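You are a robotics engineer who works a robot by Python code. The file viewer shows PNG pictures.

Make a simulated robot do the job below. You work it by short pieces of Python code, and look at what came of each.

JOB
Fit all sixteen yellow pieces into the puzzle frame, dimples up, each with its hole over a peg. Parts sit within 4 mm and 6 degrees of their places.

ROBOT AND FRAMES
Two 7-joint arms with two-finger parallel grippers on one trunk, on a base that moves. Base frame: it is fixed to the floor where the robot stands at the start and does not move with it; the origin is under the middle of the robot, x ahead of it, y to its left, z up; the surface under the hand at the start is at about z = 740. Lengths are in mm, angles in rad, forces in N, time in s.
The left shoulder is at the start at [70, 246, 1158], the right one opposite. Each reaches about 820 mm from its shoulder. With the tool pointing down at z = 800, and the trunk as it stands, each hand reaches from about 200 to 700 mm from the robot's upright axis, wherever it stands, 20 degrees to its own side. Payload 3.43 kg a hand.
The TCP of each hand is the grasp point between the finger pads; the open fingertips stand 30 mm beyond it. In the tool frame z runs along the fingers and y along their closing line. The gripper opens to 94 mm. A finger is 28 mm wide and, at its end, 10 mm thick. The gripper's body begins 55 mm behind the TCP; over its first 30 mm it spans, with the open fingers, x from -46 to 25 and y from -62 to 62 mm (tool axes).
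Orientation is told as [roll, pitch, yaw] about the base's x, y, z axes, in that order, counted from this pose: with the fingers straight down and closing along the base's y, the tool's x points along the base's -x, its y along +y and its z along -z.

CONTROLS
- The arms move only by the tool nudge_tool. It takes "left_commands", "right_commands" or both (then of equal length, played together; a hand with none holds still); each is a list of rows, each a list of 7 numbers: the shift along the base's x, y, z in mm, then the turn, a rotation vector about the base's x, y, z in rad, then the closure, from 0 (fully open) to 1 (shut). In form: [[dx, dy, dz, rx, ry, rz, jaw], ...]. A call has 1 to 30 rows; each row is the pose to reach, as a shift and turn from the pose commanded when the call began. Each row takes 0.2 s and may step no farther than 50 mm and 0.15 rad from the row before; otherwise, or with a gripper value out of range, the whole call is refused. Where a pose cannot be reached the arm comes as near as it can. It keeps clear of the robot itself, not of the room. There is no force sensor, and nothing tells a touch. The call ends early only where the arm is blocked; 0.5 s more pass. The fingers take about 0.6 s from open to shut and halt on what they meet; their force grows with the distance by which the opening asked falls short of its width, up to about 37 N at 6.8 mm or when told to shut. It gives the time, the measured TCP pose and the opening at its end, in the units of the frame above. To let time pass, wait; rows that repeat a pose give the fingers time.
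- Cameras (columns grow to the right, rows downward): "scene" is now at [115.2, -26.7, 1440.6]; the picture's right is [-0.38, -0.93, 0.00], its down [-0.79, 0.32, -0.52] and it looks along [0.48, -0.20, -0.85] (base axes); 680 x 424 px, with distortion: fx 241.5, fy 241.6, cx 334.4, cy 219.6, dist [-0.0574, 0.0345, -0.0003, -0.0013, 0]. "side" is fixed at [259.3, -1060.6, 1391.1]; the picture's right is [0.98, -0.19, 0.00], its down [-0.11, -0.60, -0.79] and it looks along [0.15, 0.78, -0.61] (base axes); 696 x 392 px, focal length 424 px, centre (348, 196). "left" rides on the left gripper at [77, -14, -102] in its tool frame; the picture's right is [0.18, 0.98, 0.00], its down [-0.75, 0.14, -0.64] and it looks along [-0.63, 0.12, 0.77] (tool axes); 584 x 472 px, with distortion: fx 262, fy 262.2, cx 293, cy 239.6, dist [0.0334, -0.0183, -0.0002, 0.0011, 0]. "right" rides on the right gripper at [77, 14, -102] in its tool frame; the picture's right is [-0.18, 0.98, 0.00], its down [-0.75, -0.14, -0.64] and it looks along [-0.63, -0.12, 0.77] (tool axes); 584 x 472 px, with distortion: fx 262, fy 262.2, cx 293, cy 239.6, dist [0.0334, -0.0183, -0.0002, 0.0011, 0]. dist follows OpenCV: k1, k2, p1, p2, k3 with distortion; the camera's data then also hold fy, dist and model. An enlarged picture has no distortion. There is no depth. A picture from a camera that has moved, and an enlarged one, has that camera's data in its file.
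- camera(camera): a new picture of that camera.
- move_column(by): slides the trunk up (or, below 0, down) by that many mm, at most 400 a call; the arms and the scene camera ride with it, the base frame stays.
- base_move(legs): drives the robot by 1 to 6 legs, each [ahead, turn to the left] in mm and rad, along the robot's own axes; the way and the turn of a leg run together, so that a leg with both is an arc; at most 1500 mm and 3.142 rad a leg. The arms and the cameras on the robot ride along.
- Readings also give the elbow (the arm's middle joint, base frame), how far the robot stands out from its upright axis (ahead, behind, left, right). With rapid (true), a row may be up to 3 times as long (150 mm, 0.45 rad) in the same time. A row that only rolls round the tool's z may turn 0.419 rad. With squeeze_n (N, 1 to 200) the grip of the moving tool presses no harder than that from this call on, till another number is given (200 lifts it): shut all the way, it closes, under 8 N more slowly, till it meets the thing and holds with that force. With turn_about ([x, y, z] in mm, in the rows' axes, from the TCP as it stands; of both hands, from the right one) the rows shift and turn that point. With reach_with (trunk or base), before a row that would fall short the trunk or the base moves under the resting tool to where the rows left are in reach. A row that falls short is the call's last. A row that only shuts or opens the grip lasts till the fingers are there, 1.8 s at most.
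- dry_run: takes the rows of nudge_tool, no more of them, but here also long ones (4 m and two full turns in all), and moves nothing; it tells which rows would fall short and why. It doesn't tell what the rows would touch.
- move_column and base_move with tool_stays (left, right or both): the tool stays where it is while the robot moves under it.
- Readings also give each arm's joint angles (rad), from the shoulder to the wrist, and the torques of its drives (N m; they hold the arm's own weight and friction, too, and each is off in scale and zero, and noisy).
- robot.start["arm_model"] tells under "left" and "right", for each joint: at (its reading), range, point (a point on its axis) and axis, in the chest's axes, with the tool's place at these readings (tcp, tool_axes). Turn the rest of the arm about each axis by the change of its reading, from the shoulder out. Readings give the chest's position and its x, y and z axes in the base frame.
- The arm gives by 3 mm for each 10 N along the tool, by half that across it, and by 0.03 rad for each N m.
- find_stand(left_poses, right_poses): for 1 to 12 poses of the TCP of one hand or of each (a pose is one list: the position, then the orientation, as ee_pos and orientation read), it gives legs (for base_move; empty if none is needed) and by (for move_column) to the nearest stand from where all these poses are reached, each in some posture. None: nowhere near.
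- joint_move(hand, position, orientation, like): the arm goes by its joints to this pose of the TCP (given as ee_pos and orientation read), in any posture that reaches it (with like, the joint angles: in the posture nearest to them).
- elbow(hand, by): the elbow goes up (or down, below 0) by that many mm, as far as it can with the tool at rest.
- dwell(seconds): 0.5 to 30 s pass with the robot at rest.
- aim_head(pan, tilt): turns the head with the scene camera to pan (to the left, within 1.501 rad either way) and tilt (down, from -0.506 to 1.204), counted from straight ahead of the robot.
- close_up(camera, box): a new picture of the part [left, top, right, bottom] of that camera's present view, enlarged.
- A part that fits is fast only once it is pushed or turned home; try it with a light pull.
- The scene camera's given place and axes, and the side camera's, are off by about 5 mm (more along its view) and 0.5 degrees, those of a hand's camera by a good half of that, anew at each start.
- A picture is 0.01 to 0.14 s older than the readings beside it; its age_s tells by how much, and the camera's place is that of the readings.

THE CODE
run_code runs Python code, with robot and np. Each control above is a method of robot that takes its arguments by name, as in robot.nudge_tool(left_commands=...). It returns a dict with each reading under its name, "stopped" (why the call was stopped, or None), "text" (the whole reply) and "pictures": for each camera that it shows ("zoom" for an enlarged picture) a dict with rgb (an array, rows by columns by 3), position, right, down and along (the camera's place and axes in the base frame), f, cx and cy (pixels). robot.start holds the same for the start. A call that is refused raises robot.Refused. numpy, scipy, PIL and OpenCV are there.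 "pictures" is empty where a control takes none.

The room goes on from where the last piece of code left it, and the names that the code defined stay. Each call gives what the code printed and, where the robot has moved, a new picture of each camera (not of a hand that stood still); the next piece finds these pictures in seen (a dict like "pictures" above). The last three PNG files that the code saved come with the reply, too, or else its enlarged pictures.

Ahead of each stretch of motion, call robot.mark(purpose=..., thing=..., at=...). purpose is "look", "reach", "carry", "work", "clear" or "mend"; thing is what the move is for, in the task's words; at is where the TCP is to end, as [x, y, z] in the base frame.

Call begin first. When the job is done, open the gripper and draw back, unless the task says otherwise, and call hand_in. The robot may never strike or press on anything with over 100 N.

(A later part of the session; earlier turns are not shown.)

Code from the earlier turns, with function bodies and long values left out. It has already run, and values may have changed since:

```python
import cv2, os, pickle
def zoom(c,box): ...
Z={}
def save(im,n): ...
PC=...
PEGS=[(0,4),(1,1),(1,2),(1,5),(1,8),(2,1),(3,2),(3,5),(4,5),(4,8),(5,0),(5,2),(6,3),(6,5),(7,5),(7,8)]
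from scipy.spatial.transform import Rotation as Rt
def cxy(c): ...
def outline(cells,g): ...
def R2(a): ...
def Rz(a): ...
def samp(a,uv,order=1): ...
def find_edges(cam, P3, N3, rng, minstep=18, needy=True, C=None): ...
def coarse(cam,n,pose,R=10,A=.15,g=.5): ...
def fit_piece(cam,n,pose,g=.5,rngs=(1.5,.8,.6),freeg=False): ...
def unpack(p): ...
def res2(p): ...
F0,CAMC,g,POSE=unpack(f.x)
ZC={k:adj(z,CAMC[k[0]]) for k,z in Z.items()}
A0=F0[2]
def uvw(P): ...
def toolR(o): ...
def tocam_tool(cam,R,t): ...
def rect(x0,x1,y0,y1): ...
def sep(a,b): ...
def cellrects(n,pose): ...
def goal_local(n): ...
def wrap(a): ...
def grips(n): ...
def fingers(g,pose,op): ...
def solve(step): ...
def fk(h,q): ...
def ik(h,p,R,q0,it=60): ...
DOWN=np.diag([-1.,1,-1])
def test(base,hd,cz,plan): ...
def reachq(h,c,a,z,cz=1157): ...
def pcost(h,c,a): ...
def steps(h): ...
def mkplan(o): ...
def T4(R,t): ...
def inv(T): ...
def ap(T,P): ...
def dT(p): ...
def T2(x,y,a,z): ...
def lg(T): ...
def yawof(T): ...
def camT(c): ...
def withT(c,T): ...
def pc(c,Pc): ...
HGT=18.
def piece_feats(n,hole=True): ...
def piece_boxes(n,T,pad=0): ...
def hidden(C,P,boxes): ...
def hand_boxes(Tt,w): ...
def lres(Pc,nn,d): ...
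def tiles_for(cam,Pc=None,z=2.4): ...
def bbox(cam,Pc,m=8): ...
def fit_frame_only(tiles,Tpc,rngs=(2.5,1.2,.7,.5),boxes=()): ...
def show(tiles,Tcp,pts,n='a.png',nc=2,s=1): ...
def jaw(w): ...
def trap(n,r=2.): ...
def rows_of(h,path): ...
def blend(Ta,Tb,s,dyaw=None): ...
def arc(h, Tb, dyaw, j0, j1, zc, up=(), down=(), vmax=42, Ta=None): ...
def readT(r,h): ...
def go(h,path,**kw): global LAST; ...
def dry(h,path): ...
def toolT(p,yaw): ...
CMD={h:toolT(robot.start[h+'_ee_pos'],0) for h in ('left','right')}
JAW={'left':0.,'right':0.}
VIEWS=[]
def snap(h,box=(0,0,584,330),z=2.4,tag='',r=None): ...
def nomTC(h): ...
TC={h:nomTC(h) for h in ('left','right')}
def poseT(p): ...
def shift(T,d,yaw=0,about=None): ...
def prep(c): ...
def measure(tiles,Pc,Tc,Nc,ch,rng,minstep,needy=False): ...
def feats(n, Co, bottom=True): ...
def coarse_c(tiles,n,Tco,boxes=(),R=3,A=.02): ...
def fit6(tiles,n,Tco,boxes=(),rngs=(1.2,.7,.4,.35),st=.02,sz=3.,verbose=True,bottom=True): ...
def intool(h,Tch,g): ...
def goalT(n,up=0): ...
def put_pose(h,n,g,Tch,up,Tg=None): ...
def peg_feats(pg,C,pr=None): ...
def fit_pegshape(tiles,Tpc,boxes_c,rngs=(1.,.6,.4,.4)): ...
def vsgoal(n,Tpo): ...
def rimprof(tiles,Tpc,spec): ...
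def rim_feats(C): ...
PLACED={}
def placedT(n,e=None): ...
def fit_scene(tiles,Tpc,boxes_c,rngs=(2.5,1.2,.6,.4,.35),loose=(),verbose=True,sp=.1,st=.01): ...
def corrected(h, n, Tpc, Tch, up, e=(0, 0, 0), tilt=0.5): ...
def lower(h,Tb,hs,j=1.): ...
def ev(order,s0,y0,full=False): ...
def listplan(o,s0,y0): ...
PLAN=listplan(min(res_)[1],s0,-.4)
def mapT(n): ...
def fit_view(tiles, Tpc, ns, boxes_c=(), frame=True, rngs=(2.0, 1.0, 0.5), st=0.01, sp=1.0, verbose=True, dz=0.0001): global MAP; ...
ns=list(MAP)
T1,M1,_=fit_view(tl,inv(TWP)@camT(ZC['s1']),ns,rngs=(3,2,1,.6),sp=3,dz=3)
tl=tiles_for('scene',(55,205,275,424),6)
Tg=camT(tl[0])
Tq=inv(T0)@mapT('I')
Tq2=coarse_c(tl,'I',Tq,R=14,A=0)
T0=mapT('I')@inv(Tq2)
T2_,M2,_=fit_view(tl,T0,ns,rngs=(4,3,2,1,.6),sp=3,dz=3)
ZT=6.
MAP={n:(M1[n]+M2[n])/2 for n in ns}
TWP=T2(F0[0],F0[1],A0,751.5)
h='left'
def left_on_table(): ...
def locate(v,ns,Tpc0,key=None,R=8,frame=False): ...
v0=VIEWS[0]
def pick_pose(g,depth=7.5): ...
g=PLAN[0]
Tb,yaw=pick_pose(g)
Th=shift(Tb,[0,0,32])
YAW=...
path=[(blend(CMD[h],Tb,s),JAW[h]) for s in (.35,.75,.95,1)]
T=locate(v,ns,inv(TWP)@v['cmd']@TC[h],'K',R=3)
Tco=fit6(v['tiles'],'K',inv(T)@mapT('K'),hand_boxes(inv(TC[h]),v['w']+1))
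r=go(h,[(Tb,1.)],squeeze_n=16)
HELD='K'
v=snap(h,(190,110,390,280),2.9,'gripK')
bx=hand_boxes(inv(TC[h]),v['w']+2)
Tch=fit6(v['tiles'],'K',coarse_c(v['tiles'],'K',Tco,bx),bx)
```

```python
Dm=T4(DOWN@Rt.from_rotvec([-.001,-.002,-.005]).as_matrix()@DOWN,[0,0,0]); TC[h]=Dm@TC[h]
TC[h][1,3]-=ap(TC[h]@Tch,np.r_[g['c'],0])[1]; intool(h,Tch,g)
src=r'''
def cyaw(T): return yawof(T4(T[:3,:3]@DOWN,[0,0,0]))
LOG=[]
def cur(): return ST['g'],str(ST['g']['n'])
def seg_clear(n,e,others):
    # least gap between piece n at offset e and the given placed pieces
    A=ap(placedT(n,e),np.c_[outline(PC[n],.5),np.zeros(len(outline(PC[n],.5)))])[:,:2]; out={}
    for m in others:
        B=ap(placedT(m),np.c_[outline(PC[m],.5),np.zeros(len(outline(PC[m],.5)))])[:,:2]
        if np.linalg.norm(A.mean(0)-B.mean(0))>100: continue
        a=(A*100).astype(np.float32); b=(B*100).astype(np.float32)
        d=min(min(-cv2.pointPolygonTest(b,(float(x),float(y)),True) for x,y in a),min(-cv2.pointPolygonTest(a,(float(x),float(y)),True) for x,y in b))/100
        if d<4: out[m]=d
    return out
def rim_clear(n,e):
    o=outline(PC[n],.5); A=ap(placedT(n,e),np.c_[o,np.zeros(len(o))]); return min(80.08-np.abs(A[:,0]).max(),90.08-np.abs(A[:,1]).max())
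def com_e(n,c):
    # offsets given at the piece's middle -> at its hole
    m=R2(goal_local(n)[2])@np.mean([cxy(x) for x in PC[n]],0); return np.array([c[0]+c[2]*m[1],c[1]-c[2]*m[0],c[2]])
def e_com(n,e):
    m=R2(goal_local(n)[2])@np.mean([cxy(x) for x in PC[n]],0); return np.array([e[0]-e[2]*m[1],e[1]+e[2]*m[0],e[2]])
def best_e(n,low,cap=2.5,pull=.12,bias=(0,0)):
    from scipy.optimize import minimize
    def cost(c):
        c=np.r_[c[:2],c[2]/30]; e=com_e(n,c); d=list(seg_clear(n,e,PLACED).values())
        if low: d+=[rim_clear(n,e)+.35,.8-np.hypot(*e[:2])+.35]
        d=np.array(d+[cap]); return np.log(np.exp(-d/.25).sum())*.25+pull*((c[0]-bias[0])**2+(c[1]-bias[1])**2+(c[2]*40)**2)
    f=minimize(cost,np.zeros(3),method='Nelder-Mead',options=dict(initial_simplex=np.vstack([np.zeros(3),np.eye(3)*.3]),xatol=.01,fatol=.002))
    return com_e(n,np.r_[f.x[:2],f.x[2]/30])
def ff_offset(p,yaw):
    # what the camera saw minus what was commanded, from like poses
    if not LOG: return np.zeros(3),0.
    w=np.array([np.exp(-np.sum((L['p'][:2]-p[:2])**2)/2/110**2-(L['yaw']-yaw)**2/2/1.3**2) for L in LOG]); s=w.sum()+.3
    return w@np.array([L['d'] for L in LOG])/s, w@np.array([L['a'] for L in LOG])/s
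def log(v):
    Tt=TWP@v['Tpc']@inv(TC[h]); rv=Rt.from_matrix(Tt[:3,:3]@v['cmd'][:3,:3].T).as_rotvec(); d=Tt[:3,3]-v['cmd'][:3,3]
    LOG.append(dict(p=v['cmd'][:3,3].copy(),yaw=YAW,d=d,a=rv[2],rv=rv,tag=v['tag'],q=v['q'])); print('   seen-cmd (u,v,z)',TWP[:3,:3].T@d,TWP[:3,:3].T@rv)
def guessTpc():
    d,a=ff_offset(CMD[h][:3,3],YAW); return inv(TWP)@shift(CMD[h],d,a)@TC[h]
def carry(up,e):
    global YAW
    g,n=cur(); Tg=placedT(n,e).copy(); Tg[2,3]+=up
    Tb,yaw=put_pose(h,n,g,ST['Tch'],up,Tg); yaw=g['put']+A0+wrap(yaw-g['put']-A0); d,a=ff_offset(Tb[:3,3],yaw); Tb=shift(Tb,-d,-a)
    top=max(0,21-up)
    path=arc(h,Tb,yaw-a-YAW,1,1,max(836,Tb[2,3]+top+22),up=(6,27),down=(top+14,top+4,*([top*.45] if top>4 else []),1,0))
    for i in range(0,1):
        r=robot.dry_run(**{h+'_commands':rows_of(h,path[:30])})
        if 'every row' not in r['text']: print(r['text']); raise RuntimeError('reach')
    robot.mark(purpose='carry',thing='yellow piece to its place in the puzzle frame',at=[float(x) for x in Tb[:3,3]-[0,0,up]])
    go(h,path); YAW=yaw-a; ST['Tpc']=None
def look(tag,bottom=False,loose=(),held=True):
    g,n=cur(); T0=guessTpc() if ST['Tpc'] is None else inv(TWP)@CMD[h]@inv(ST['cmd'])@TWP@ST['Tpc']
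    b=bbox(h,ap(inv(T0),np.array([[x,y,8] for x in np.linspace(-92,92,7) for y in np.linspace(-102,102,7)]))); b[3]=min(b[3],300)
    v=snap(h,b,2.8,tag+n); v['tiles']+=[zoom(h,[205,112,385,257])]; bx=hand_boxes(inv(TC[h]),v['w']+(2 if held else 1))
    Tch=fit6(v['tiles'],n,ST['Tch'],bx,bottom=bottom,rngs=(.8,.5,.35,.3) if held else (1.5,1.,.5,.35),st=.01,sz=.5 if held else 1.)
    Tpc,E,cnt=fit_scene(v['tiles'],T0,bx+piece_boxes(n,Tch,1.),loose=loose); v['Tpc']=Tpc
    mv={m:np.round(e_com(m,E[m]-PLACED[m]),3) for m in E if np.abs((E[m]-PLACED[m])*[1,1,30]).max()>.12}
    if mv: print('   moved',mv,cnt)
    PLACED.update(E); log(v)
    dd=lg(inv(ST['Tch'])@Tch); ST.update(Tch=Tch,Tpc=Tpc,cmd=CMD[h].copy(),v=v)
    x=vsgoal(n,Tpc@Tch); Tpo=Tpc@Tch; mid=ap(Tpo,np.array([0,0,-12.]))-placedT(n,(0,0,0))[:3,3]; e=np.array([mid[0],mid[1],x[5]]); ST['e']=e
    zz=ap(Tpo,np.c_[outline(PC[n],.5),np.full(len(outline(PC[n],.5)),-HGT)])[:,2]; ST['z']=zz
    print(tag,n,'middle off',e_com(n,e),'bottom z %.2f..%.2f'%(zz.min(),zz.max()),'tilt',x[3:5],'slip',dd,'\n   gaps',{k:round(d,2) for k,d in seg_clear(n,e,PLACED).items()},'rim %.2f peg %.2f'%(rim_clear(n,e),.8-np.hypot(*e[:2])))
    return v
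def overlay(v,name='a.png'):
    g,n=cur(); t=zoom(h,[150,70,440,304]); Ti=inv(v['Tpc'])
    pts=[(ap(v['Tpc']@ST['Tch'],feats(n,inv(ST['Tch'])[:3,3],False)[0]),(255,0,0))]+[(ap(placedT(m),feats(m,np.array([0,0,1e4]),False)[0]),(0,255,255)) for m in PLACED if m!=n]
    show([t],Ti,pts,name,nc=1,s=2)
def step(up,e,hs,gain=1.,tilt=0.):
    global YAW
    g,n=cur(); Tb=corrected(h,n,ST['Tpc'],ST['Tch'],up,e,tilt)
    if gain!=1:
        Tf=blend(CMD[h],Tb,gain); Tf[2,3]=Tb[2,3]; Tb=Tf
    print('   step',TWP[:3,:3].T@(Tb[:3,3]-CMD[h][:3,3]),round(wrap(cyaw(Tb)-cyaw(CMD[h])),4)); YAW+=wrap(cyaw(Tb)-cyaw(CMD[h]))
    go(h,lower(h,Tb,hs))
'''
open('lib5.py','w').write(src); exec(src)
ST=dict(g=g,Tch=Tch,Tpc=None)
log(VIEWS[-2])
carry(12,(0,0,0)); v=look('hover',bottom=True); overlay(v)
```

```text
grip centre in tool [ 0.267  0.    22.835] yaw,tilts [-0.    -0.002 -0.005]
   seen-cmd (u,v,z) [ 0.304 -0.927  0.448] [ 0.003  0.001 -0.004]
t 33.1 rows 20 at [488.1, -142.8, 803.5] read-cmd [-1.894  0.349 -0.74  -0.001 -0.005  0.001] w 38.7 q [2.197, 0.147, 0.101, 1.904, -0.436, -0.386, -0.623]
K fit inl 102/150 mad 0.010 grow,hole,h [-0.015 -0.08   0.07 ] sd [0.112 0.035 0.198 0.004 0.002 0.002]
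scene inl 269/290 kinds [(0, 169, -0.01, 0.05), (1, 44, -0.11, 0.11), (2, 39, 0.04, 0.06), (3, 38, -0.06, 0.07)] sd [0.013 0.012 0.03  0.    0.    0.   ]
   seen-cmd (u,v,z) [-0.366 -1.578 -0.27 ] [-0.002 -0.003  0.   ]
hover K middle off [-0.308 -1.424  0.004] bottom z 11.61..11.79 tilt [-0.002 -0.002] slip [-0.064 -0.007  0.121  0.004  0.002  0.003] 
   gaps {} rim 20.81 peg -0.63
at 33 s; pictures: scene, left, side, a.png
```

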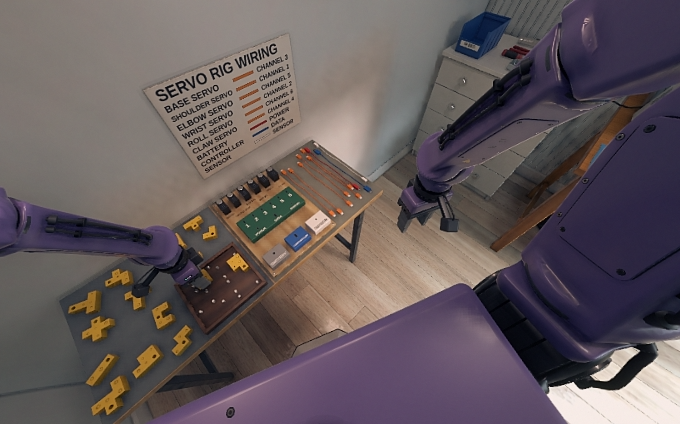

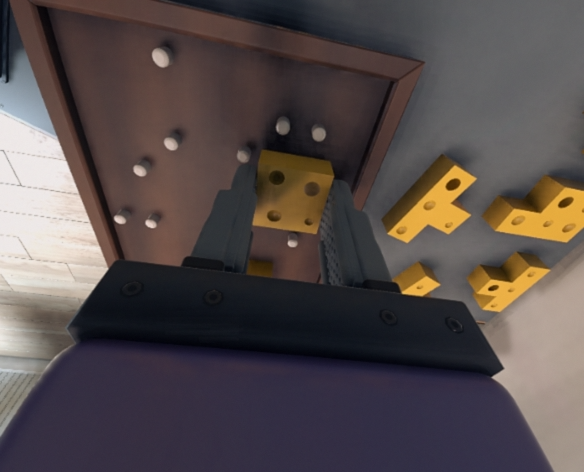

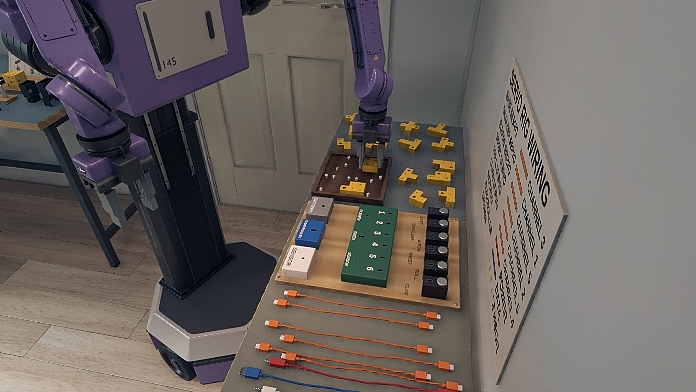

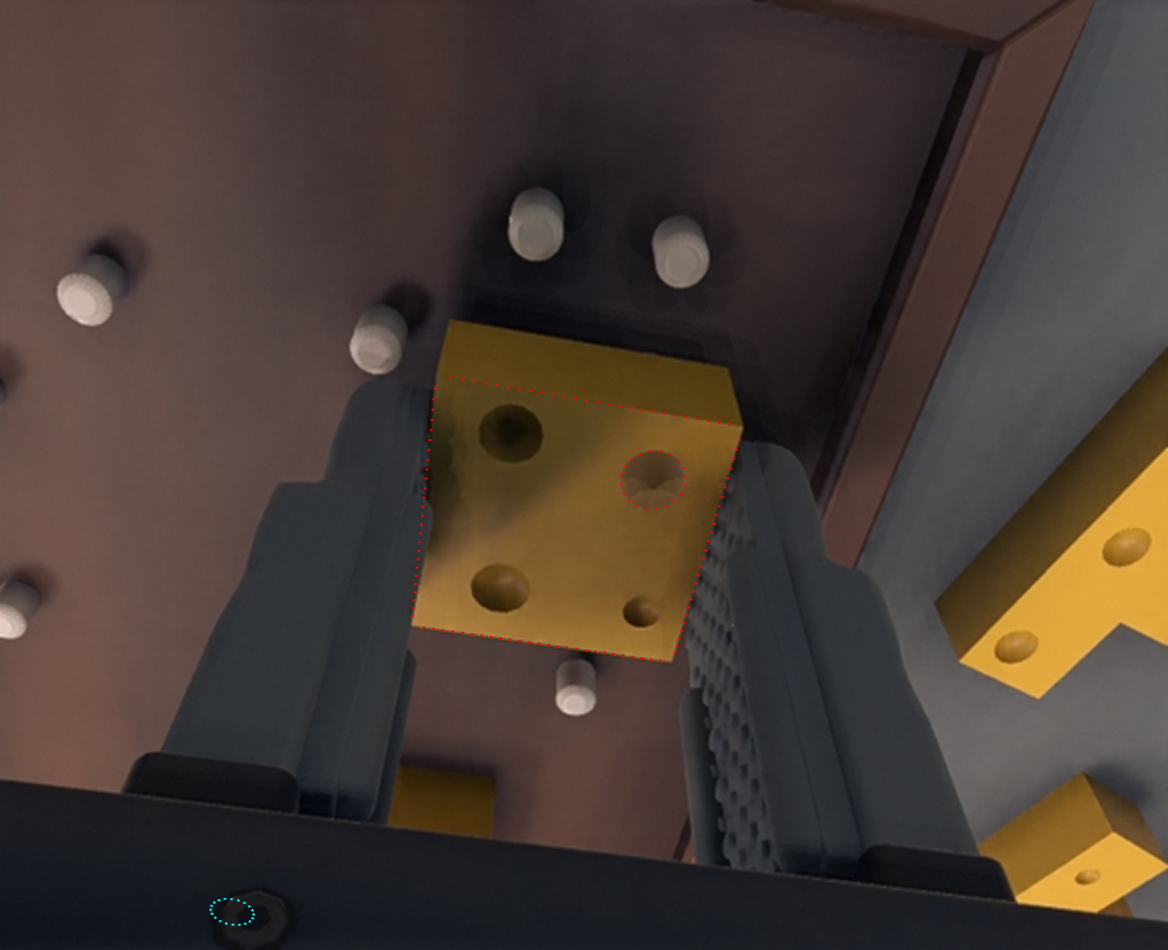

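```python
step(.5,(0,0,0),(10.5,9.5,6.5,3,1,0),gain=.9); v=look('low'); overlay(v)
```

```text
step [  0.278   1.279 -11.201] -0.0036
t 34.5 rows 6 at [491.0, -141.4, 794.8] read-cmd [ 0.275  0.663  1.761 -0.002 -0.005 -0.003] w 38.7 q [2.162, 0.145, 0.098, 1.883, -0.449, -0.37, -0.634]
K fit inl 76/124 mad 0.007 grow,hole,h [-0.015 -0.069  0.   ] sd [0.114 0.034 0.201 0.004 0.002 0.003]
scene inl 237/249 kinds [(0, 140, 0.0, 0.04), (1, 38, -0.13, 0.13), (2, 36, 0.03, 0.03), (3, 35, -0.07, 0.08)] sd [0.015 0.013 0.048 0.001 0.    0.   ]
   seen-cmd (u,v,z) [ 0.301 -1.812  0.125] [-0.003 -0.003 -0.004]
low K middle off [ 0.627 -0.397 -0.004] bottom z 0.81..0.97 tilt [-0.003 -0.001] slip [-0.001  0.018 -0.007 -0.    -0.    -0.   ] 
   gaps {} rim 19.87 peg -0.00
at 34 s; pictures: scene, left, side, a.png
```

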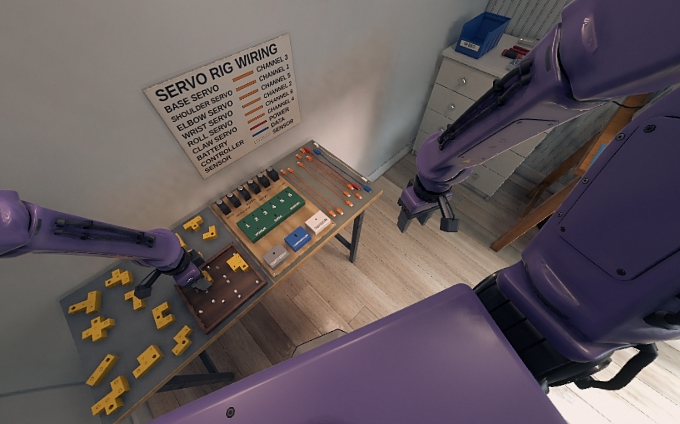

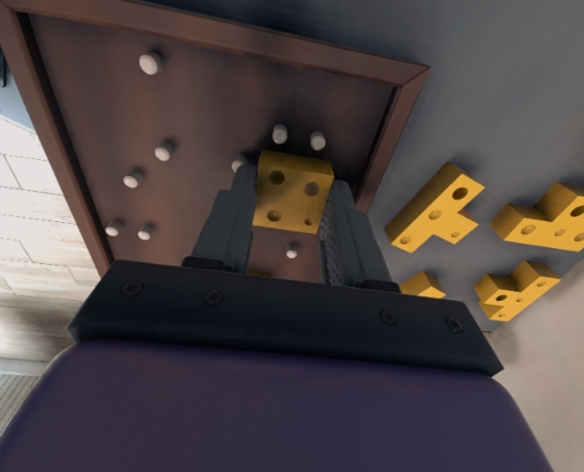

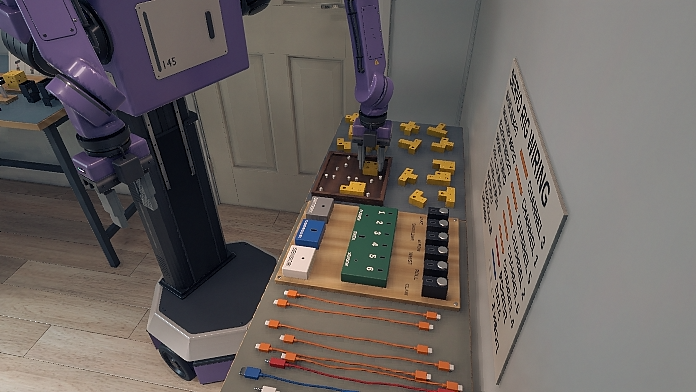

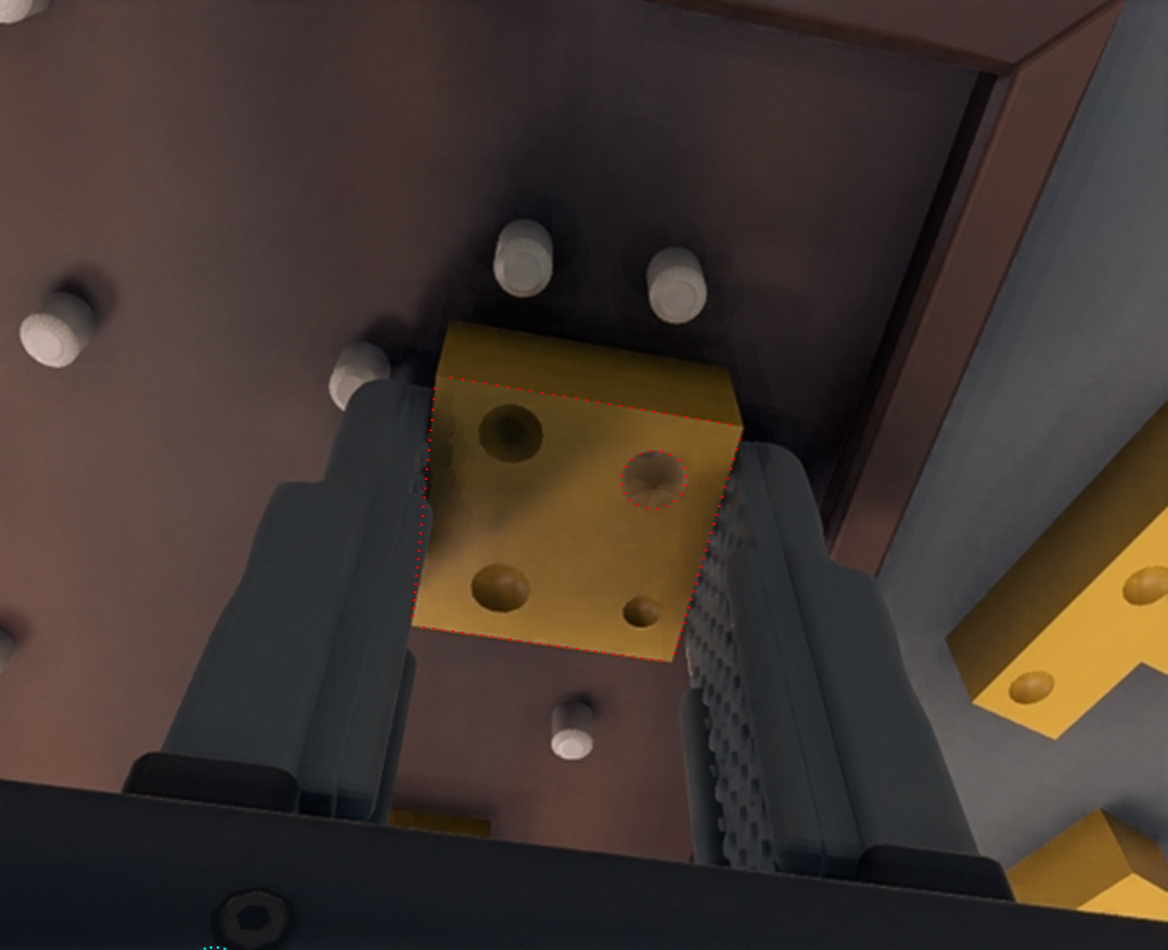

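```python
LAST=robot.dwell(seconds=0.6); print(LAST['t'],LAST['left_ee_pos'],LAST['left_joint angles'],LAST['chest position'])
v=look('low2'); save(v['tiles'][-1]['rgb'],'a.png')
```

```text
35.1 [491.2, -141.5, 794.9] [2.162, 0.145, 0.098, 1.883, -0.449, -0.37, -0.634] [0.5, -0.9, 1156.7]
K fit inl 77/124 mad 0.008 grow,hole,h [-0.012 -0.069  0.   ] sd [0.112 0.034 0.198 0.004 0.002 0.003]
scene inl 243/252 kinds [(0, 141, 0.01, 0.05), (1, 38, -0.13, 0.13), (2, 37, 0.02, 0.04), (3, 36, -0.07, 0.08)] sd [0.015 0.013 0.047 0.001 0.    0.   ]
   seen-cmd (u,v,z) [ 0.432 -1.785  0.231] [-0.003 -0.003 -0.004]
low2 K middle off [ 0.777 -0.37  -0.004] bottom z 0.91..1.08 tilt [-0.003 -0.002] slip [0.001 0.002 0.003 0.    0.    0.   ] 
   gaps {} rim 19.72 peg -0.11
at 35 s; pictures: scene, side, a.png
```

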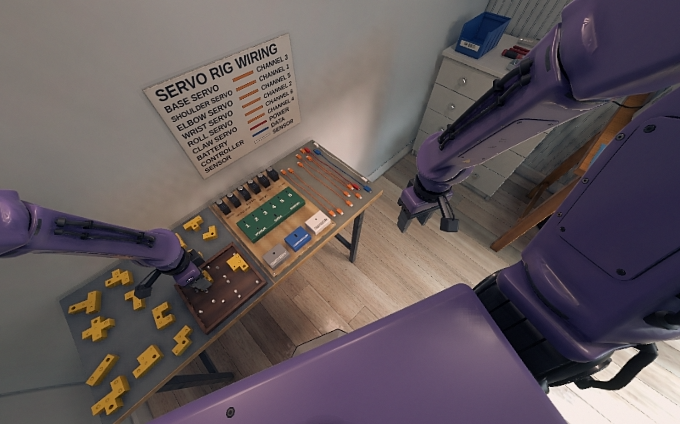

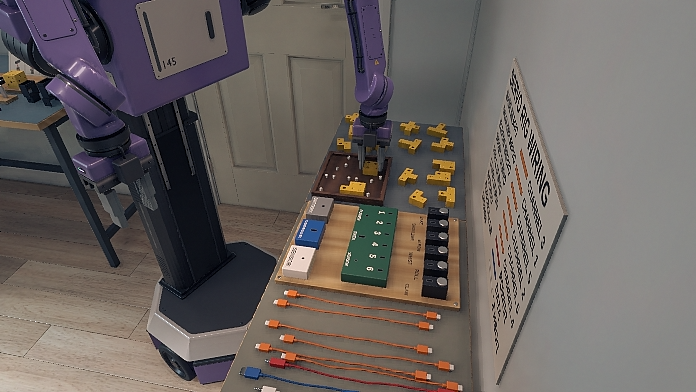

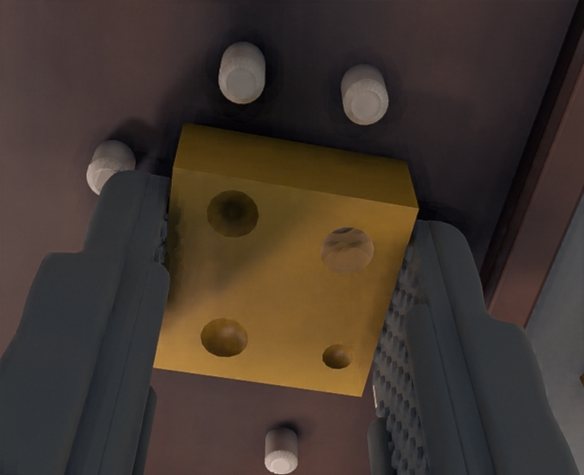

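```python
def fkw(q):
    p,R,_,_=fk('left',q); Rb=Rz(-.7764); return T4(Rb@R,Rb@p+[.5,-.9,1156.7])
for V in VIEWS:
    if V['h']=='left' and 'Tpc' in V and V['tag']!='start':
        Tt=TWP@V['Tpc']@inv(TC[h]); F=fkw(V['q']); W=TWP[:3,:3].T
        print(V['tag'],'seen-cmd',W@(Tt[:3,3]-V['cmd'][:3,3]),'fk-cmd',W@(F[:3,3]-V['cmd'][:3,3]),'read-cmd',W@(V['Tr'][:3,3]-V['cmd'][:3,3]),'given cam-seen',W@(V['Tg'][:3,3]-(TWP@V['Tpc'])[:3,3]))
step(.2,(0,0,0),(.4,0,0),gain=.8); v=look('low3'); save(v['tiles'][-1]['rgb'],'a.png')
```

```text
afterturn seen-cmd [-0.304 -0.159 -0.337] fk-cmd [-0.459  0.719 -0.204] read-cmd [-0.463  0.354  0.2  ] given cam-seen [-0.781 -1.84   0.001]
hoverK seen-cmd [-0.958  0.029  0.023] fk-cmd [-0.668  1.3   -0.68 ] read-cmd [-1.724  0.495  0.5  ] given cam-seen [-1.457 -1.036  0.191]
downK seen-cmd [ 0.304 -0.927  0.448] fk-cmd [ 0.659 -0.115 -0.097] read-cmd [1.415 0.449 0.8  ] given cam-seen [-0.908 -2.123 -0.716]
hoverK seen-cmd [-0.366 -1.578 -0.27 ] fk-cmd [ 0.178 -0.361 -0.229] read-cmd [-1.889 -0.374 -0.74 ] given cam-seen [-2.218  1.047  1.18 ]
lowK seen-cmd [ 0.301 -1.812  0.125] fk-cmd [ 0.892 -0.176  0.094] read-cmd [0.011 0.718 1.761] given cam-seen [-3.811  1.371  0.219]
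low2K seen-cmd [ 0.432 -1.785  0.231] fk-cmd [ 0.892 -0.176  0.094] read-cmd [0.234 0.698 1.861] given cam-seen [-3.771  1.286  0.22 ]
   step [-0.619  0.293 -0.797] 0.0032
t 35.8 rows 3 at [490.7, -140.0, 792.2] read-cmd [ 0.442  1.562 -0.043 -0.002 -0.003  0.002] w 38.7 q [2.161, 0.143, 0.096, 1.885, -0.447, -0.363, -0.628]
K fit inl 77/124 mad 0.008 grow,hole,h [-0.028 -0.055  0.   ] sd [0.126 0.037 0.221 0.004 0.002 0.003]
scene inl 237/248 kinds [(0, 138, 0.01, 0.05), (1, 37, -0.13, 0.13), (2, 37, 0.01, 0.03), (3, 36, -0.06, 0.07)] sd [0.015 0.013 0.048 0.001 0.    0.   ]
   seen-cmd (u,v,z) [ 0.289 -1.349 -0.119] [-0.003 -0.003  0.002]
low3 K middle off [0.028 0.39  0.006] bottom z -0.21..0.04 tilt [-0.003 -0.003] slip [-0.053 -0.001  0.07   0.001 -0.001  0.001] 
   gaps {} rim 20.44 peg 0.35
at 36 s; pictures: scene, side, a.png
```

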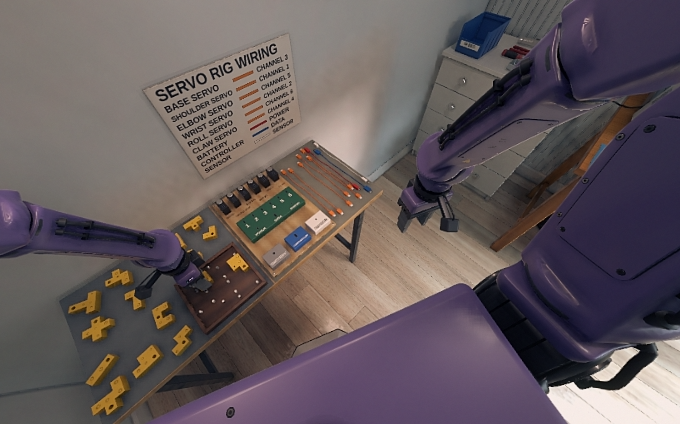

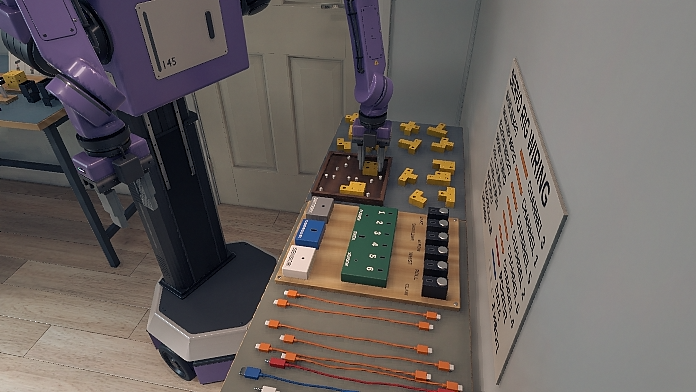

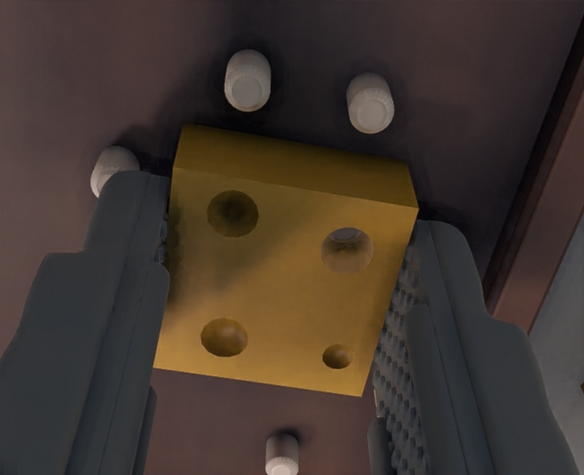

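```python
src=r'''
WORD={'A':'T-shaped','B':'F-shaped','C':'cross-shaped','D':'T-shaped','E':'P-shaped','F':'P-shaped','G':'small T-shaped','H':'small L-shaped','I':'small T-shaped','J':'straight','K':'square','L':'U-shaped','M':'F-shaped','N':'P-shaped','O':'S-shaped'}
def release():
    global HELD
    g,n=cur(); robot.mark(purpose='clear',thing='yellow piece in the puzzle frame',at=[float(x) for x in CMD[h][:3,3]+[0,0,16]])
    go(h,[(CMD[h],jaw(g['w']+6.5))]); HELD=None
    if ST['z'].mean()>1: ST['Tch']=inv(ST['Tpc'])@placedT(n,ST['e'])
    v=look('free',held=False)
    if np.abs(ST['z']).max()>1.0: print('NOT SEATED?'); overlay(v); return False
    PLACED[n]=ST['e'].copy(); Tpc,E,cnt=fit_scene(v['tiles'],ST['Tpc'],hand_boxes(inv(TC[h]),v['w']+1),rngs=(.7,.4,.35),loose=[n],verbose=False); PLACED.update(E)
    print('placed',n,e_com(n,PLACED[n]),cnt[n]); return True
def reach(g,depth=7.5,op=12):
    global YAW,ST
    n=str(g['n']); Tb,yaw=pick_pose(g,depth); d,a=ff_offset(Tb[:3,3],yaw); Tb=shift(Tb,-d,-a)
    z0=CMD[h][2,3]
    path=arc(h,Tb,yaw-a-YAW,JAW[h],jaw(g['w']+op),max(828,z0+26),up=(5,18),down=(28,11,2.5,0))
    r=robot.dry_run(**{h+'_commands':rows_of(h,path[:30])})
    if 'every row' not in r['text']: print(r['text']); raise RuntimeError('reach')
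    robot.mark(purpose='reach',thing=WORD[n]+' yellow piece',at=[float(x) for x in Tb[:3,3]])
    go(h,path); YAW=yaw-a; ST=dict(g=g,Tpc=None); return lookpick()
def lookpick():
    g,n=cur(); v=snap(h,(60,0,520,270),2.3,'down'+n); v['tiles']+=[zoom(h,[205,112,385,257])]; bx=hand_boxes(inv(TC[h]),v['w']+1)
    T0=inv(guessTpc())@mapT(n); Tco=fit6(v['tiles'],n,coarse_c(v['tiles'],n,T0,bx,R=4),bx,st=.005); intool(h,Tco,g)
    v['Tpc']=mapT(n)@inv(Tco); log(v); ST['Tch']=Tco; ST['gt']=ap(TC[h]@Tco,np.r_[g['c'],0])
    show(v['tiles'][-1:],Tco,[(feats(n,inv(Tco)[:3,3])[0],(0,255,255))],'b.png',nc=1); return v
def grasp(lo=6.2,hi=8.7):
    global HELD
    g,n=cur(); gt=ST['gt']
    if not(lo<=30-gt[2]<=hi and abs(gt[0])<2.5 and abs(gt[1])<2.5): print('check first',gt); return False
    go(h,[(CMD[h],1.)],squeeze_n=16); HELD=n
    v=snap(h,(190,110,390,272),2.9,'grip'+n); bx=hand_boxes(inv(TC[h]),v['w']+2)
    T0=inv(TC[h])@T4(np.eye(3),[0,-gt[1],0])@TC[h]@ST['Tch']
    ST['Tch']=fit6(v['tiles'],n,T0,bx,st=.005,sz=.3); intool(h,ST['Tch'],g)
    show(v['tiles'][:1],ST['Tch'],[(feats(n,inv(ST['Tch'])[:3,3])[0],(0,255,255))],'b.png',nc=1)
    return abs(v['w']-g['w'])<2.5
'''
open('lib6.py','w').write(src); exec(src)
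if release():
    reach(PLAN[1]); ok=grasp(); print(ok)
```

```text
t 36.7 rows 1 at [490.9, -140.2, 791.9] read-cmd [ 0.642  1.362 -0.343 -0.002 -0.003  0.002] w 45.9 q [2.159, 0.143, 0.096, 1.883, -0.447, -0.363, -0.628]
K fit inl 123/124 mad 0.009 grow,hole,h [-0.046 -0.026  0.   ] sd [0.149 0.028 0.249 0.002 0.001 0.001]
scene inl 241/252 kinds [(0, 144, 0.0, 0.04), (1, 37, -0.13, 0.13), (2, 36, 0.03, 0.04), (3, 35, -0.05, 0.06)] sd [0.013 0.012 0.04  0.001 0.    0.   ]
   seen-cmd (u,v,z) [ 0.49  -1.387 -0.323] [-0.004 -0.003  0.002]
free K middle off [0.035 0.542 0.003] bottom z -0.16..-0.06 tilt [-0.002  0.   ] slip [-0.163 -0.141  0.162 -0.004  0.002 -0.003] 
   gaps {} rim 20.48 peg 0.22
placed K [0.015 0.592 0.004] 117
t 39.7 rows 12 at [652.5, -219.5, 780.6] read-cmd [-0.032 -0.753  0.547 -0.003  0.    -0.001] w 70.6 q [1.733, 0.274, 0.298, 0.955, -0.201, -0.974, -0.822]
F fit inl 174/175 mad 0.009 grow,hole,h [-0.017 -0.037 -0.168] sd [0.018 0.036 0.068 0.001 0.001 0.001]
grip centre in tool [ 0.109  0.019 23.313] yaw,tilts [0.002 0.004 0.001]
   seen-cmd (u,v,z) [ 0.192 -1.306  0.761] [-0.004  0.001 -0.003]
t 40.7 rows 1 at [652.7, -219.6, 780.4] read-cmd [ 0.168 -0.853  0.347 -0.003  0.    -0.001] w 57.9 q [1.731, 0.274, 0.3, 0.951, -0.201, -0.977, -0.822]
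F fit inl 150/175 mad 0.012 grow,hole,h [-0.012 -0.037 -0.136] sd [0.026 0.054 0.121 0.002 0.002 0.001]
grip centre in tool [ 0.096  0.059 23.129] yaw,tilts [0.003 0.004 0.003]
True
at 41 s; pictures: scene, left, side, b.png
```

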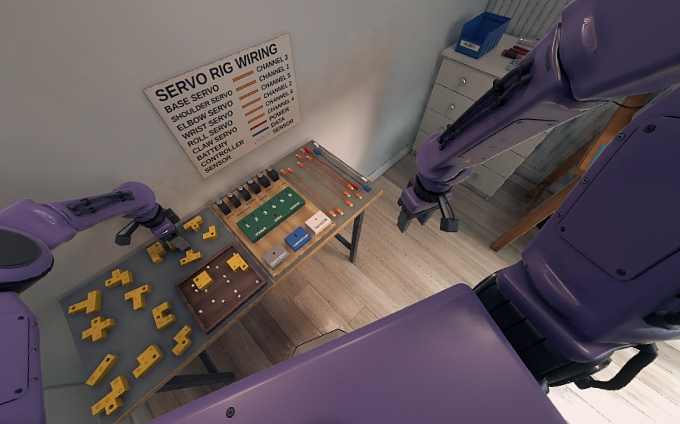

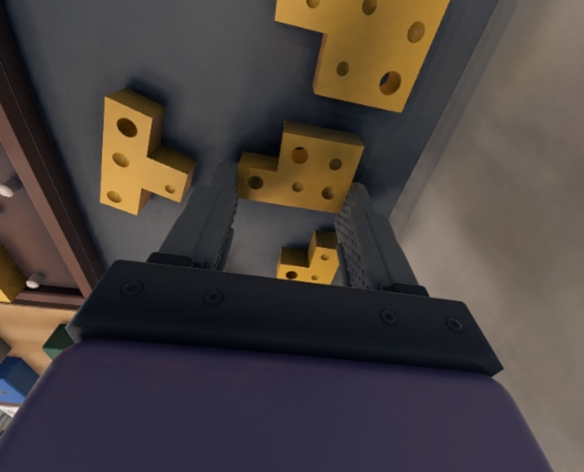

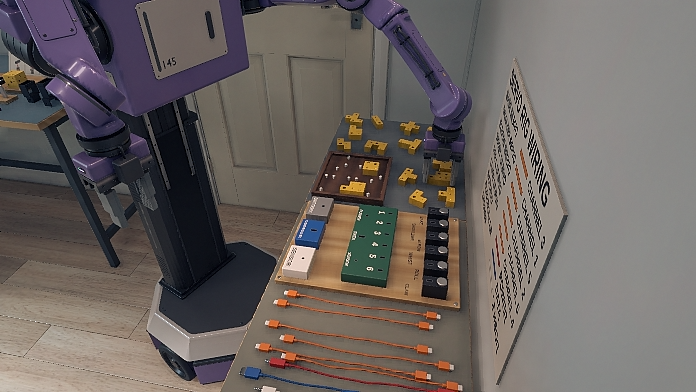

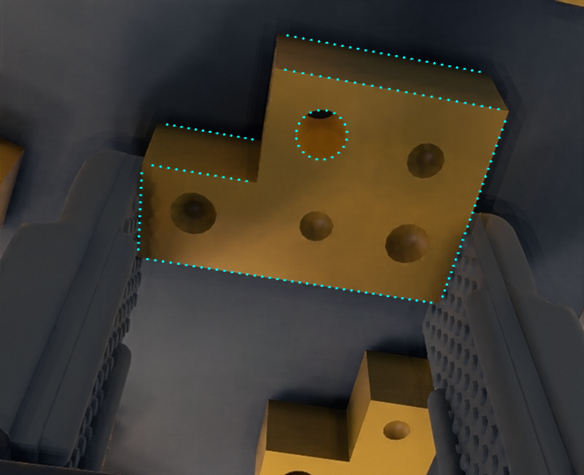

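```python
print('low target',e_com('F',best_e('F',True)))
carry(12,(2,2,0)); v=look('hover',bottom=True); overlay(v)
```

```text
low target [-0.008  0.244 -0.   ]
t 44.8 rows 19 at [539.0, -126.3, 805.0] read-cmd [ 0.498  0.218  0.411 -0.002  0.001  0.001] w 57.9 q [2.169, 0.061, -0.075, 1.798, 0.194, -0.431, 0.335]
F fit inl 150/175 mad 0.010 grow,hole,h [-0.022 -0.033 -0.003] sd [0.022 0.056 0.124 0.002 0.002 0.001]
scene inl 353/375 kinds [(0, 144, 0.02, 0.04), (1, 42, -0.12, 0.12), (2, 32, 0.0, 0.05), (3, 27, -0.06, 0.06), (4, 110, 0.01, 0.01), (5, 20, 0.05, 0.05)] sd [0.01  0.013 0.051 0.    0.001 0.   ]
   moved {'K': array([ 0.035, -0.133, -0.001])} {'P': 32, 'K': 98}
   seen-cmd (u,v,z) [ 1.337 -1.083  0.407] [-0.001  0.003  0.   ]
hover F middle off [2.908 2.227 0.001] bottom z 12.36..12.80 tilt [0.002 0.009] slip [-0.003  0.038  0.107  0.002  0.001 -0.001] 
   gaps {'K': 2.71} rim -2.35 peg -2.86
at 45 s; pictures: scene, left, side, a.png
```

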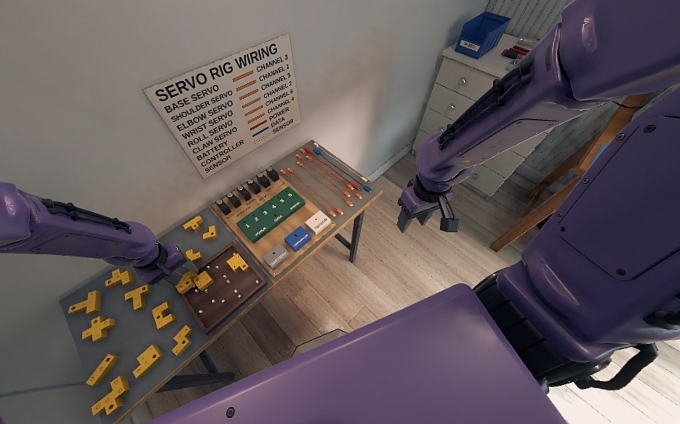

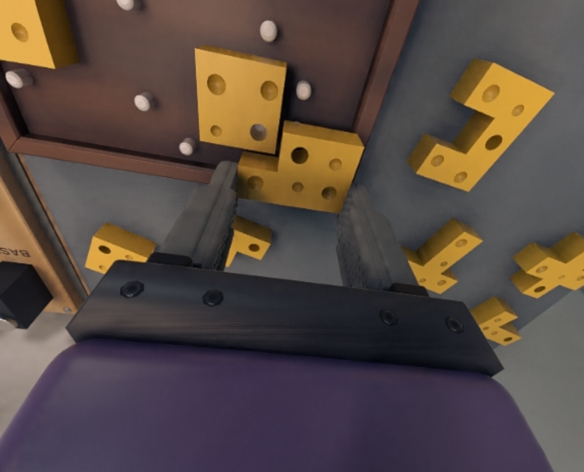

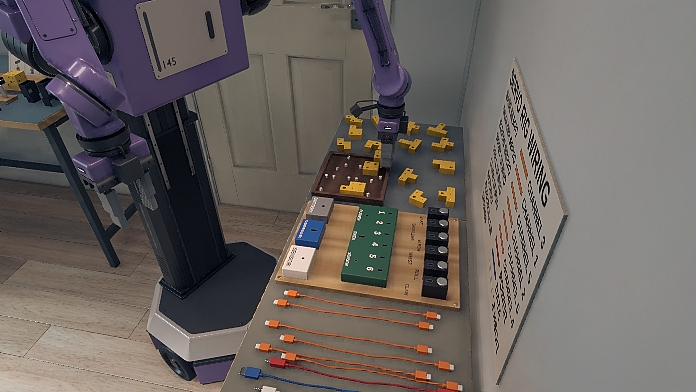

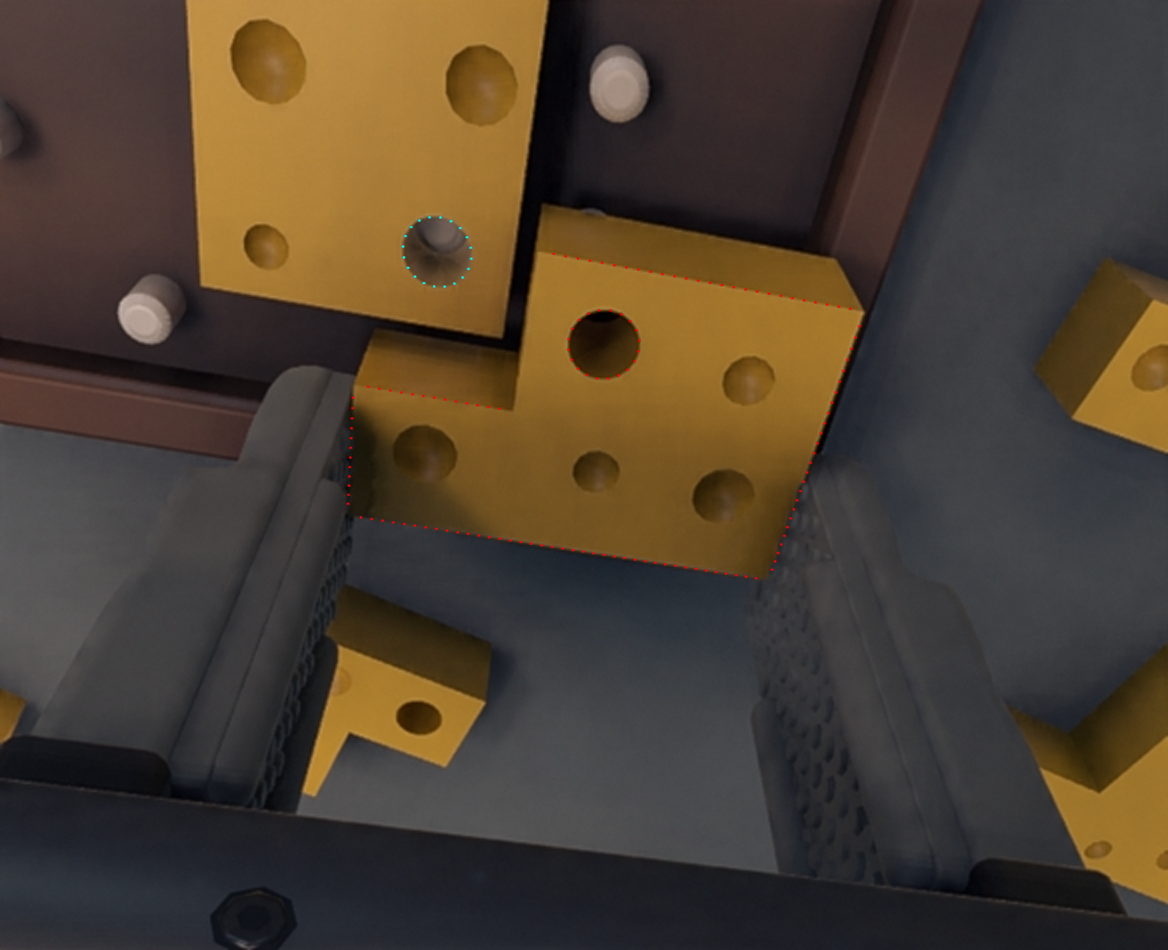

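```python
step(.6,(-.2,.15,0),(11,10,7,3.5,1,0),tilt=.5); v=look('low'); overlay(v)
```

```text
step [ -3.264  -2.053 -11.9  ] -0.0006
t 46.2 rows 6 at [535.7, -126.4, 792.7] read-cmd [ 0.989  0.822  0.011  0.002 -0.003  0.   ] w 57.9 q [2.136, 0.045, -0.072, 1.791, 0.19, -0.396, 0.335]
F fit inl 112/136 mad 0.005 grow,hole,h [-0.04  -0.036  0.   ] sd [0.024 0.062 0.14  0.002 0.002 0.001]
scene inl 369/384 kinds [(0, 151, -0.01, 0.04), (1, 58, -0.1, 0.12), (2, 27, 0.01, 0.03), (3, 23, -0.02, 0.04), (4, 105, 0.02, 0.02), (5, 20, 0.04, 0.05)] sd [0.009 0.013 0.041 0.    0.001 0.   ]
   seen-cmd (u,v,z) [ 0.811 -1.11  -0.096] [0.006 0.001 0.001]
low F middle off [-0.679  0.315  0.   ] bottom z 0.03..0.36 tilt [0.005 0.   ] slip [-0.005  0.061  0.124 -0.001  0.002 -0.001] 
   gaps {'K': 0.29} rim 0.26 peg 0.05
at 46 s; pictures: scene, left, side, a.png
```

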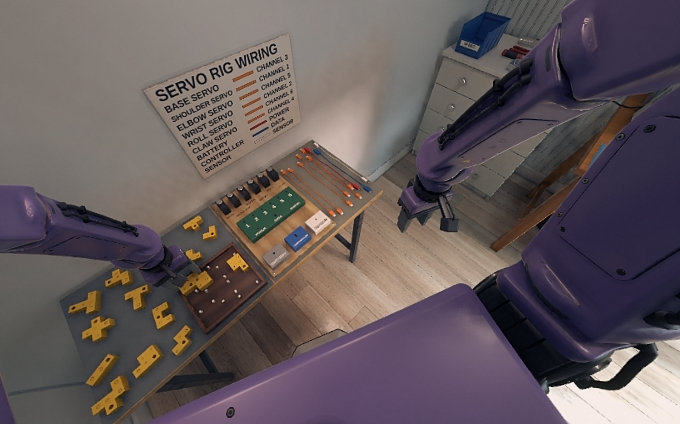

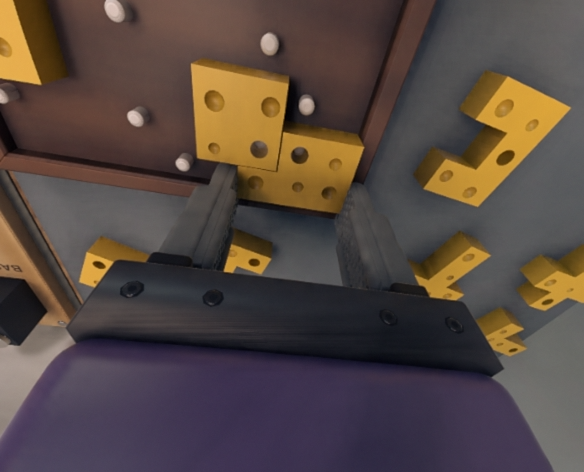

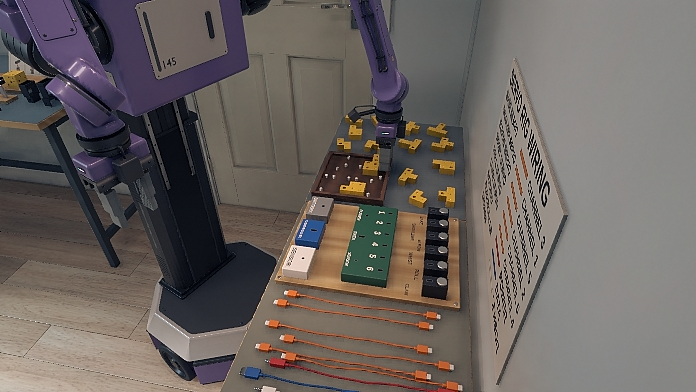

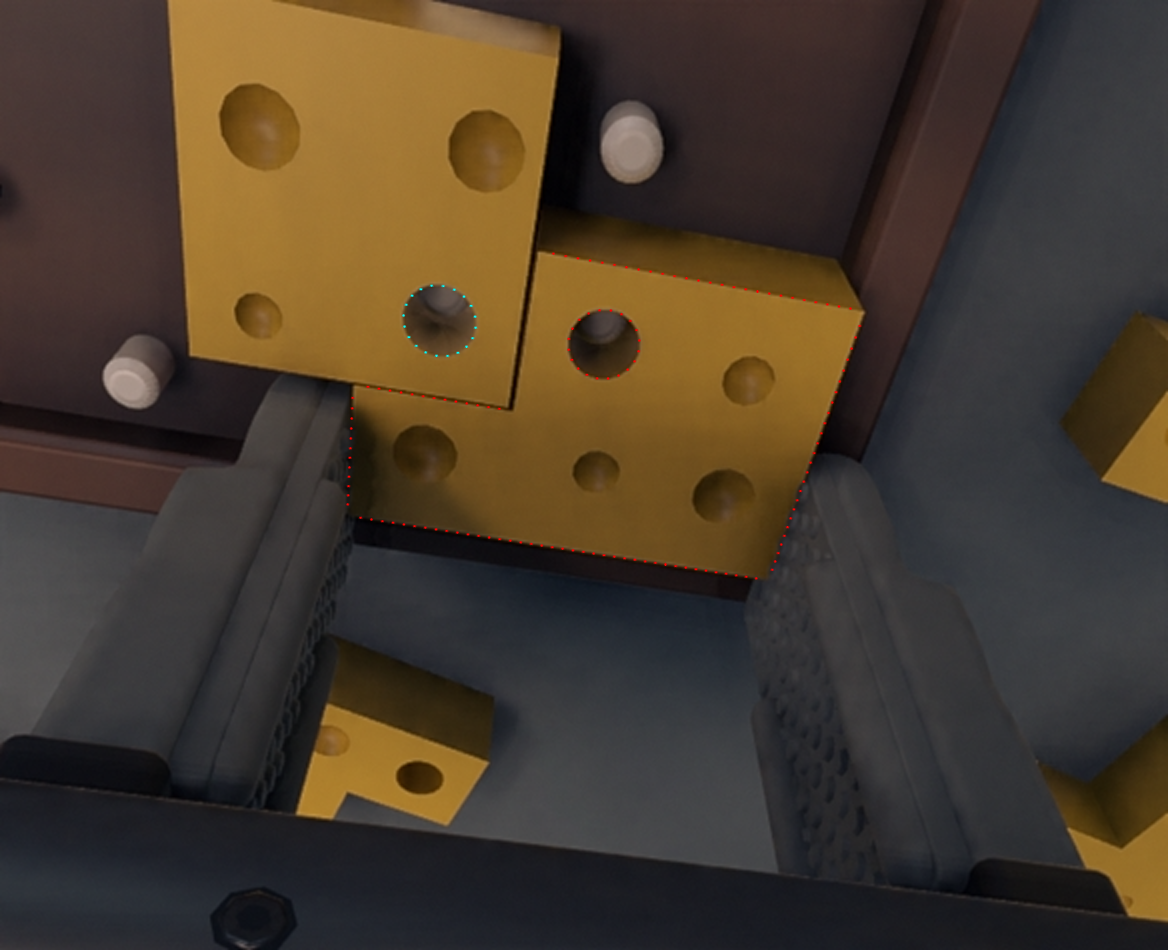

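```python
if release():
    reach(PLAN[2]); ok=grasp(); print(ok)
    if ok:
        print('low target',e_com('E',best_e('E',True)))
        carry(12,(-2.2,2,0)); v=look('hover',bottom=True); overlay(v)
```

```text
t 47.1 rows 1 at [535.7, -126.6, 792.4] read-cmd [ 0.989  0.622 -0.289  0.002 -0.003  0.   ] w 65.2 q [2.135, 0.047, -0.072, 1.791, 0.19, -0.396, 0.333]
F fit inl 136/136 mad 0.006 grow,hole,h [-0.05  -0.032  0.   ] sd [0.016 0.037 0.071 0.001 0.001 0.001]
scene inl 373/407 kinds [(0, 150, -0.01, 0.04), (1, 57, -0.09, 0.17), (2, 39, -0.02, 0.06), (3, 36, -0.11, 0.11), (4, 105, 0.03, 0.03), (5, 20, 0.04, 0.04)] sd [0.009 0.012 0.039 0.    0.001 0.   ]
   seen-cmd (u,v,z) [ 0.871 -1.292 -0.453] [0.005 0.    0.001]
free F middle off [-0.746  0.237  0.   ] bottom z 0.03..0.19 tilt [0.002 0.   ] slip [0.154 0.135 0.29  0.001 0.002 0.   ] 
   gaps {'K': 0.24} rim 0.34 peg 0.02
placed F [-0.668  0.241 -0.   ] 136
t 50.1 rows 11 at [685.1, -152.1, 779.8] read-cmd [ 0.57   0.248 -0.096  0.003  0.004  0.001] w 51.4 q [1.798, 0.216, -0.072, 1.033, 0.264, -0.89, 0.367]
E fit inl 117/174 mad 0.008 grow,hole,h [ 0.003  0.005 -0.11 ] sd [0.079 0.018 0.097 0.003 0.002 0.001]
grip centre in tool [ 0.385 -0.536 22.595] yaw,tilts [-0.002 -0.002 -0.001]
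   seen-cmd (u,v,z) [ 1.009 -0.612  0.198] [0.001 0.002 0.002]
t 51.7 rows 1 at [684.7, -151.8, 779.8] read-cmd [ 0.17   0.548 -0.096  0.004  0.004  0.001] w 38.3 q [1.799, 0.215, -0.073, 1.037, 0.262, -0.887, 0.365]
E fit inl 68/174 mad 0.010 grow,hole,h [ 0.019 -0.004 -0.04 ] sd [0.133 0.06  0.183 0.003 0.003 0.001]
grip centre in tool [ 0.001 -0.056 22.152] yaw,tilts [ 0.002 -0.002 -0.003]
True
low target [-0.363  0.111 -0.   ]
t 54.9 rows 14 at [470.4, -86.7, 804.3] read-cmd [0.395 1.859 0.639 0.    0.001 0.   ] w 38.3 q [2.26, 0.031, -0.047, 2.093, 0.154, -0.197, 0.29]
E fit inl 69/174 mad 0.010 grow,hole,h [-0.013 -0.013  0.099] sd [0.133 0.046 0.17  0.003 0.003 0.001]
scene inl 297/326 kinds [(0, 195, 0.0, 0.02), (1, 28, -0.02, 0.27), (2, 3, -0.01, 0.08), (4, 94, 0.02, 0.02), (5, 6, 0.05, 0.05)] sd [0.01  0.011 0.025 0.    0.    0.   ]
   seen-cmd (u,v,z) [ 0.71  -0.973  0.175] [-0.001  0.002  0.   ]
hover E middle off [-2.665  2.212  0.005] bottom z 9.64..12.86 tilt [-0.002  0.054] slip [ 0.151  0.078 -2.062  0.002  0.055  0.005] 
   gaps {'K': 2.81, 'F': 2.88} rim -1.77 peg -2.67
at 55 s; pictures: scene, left, side, b.png, a.png
```

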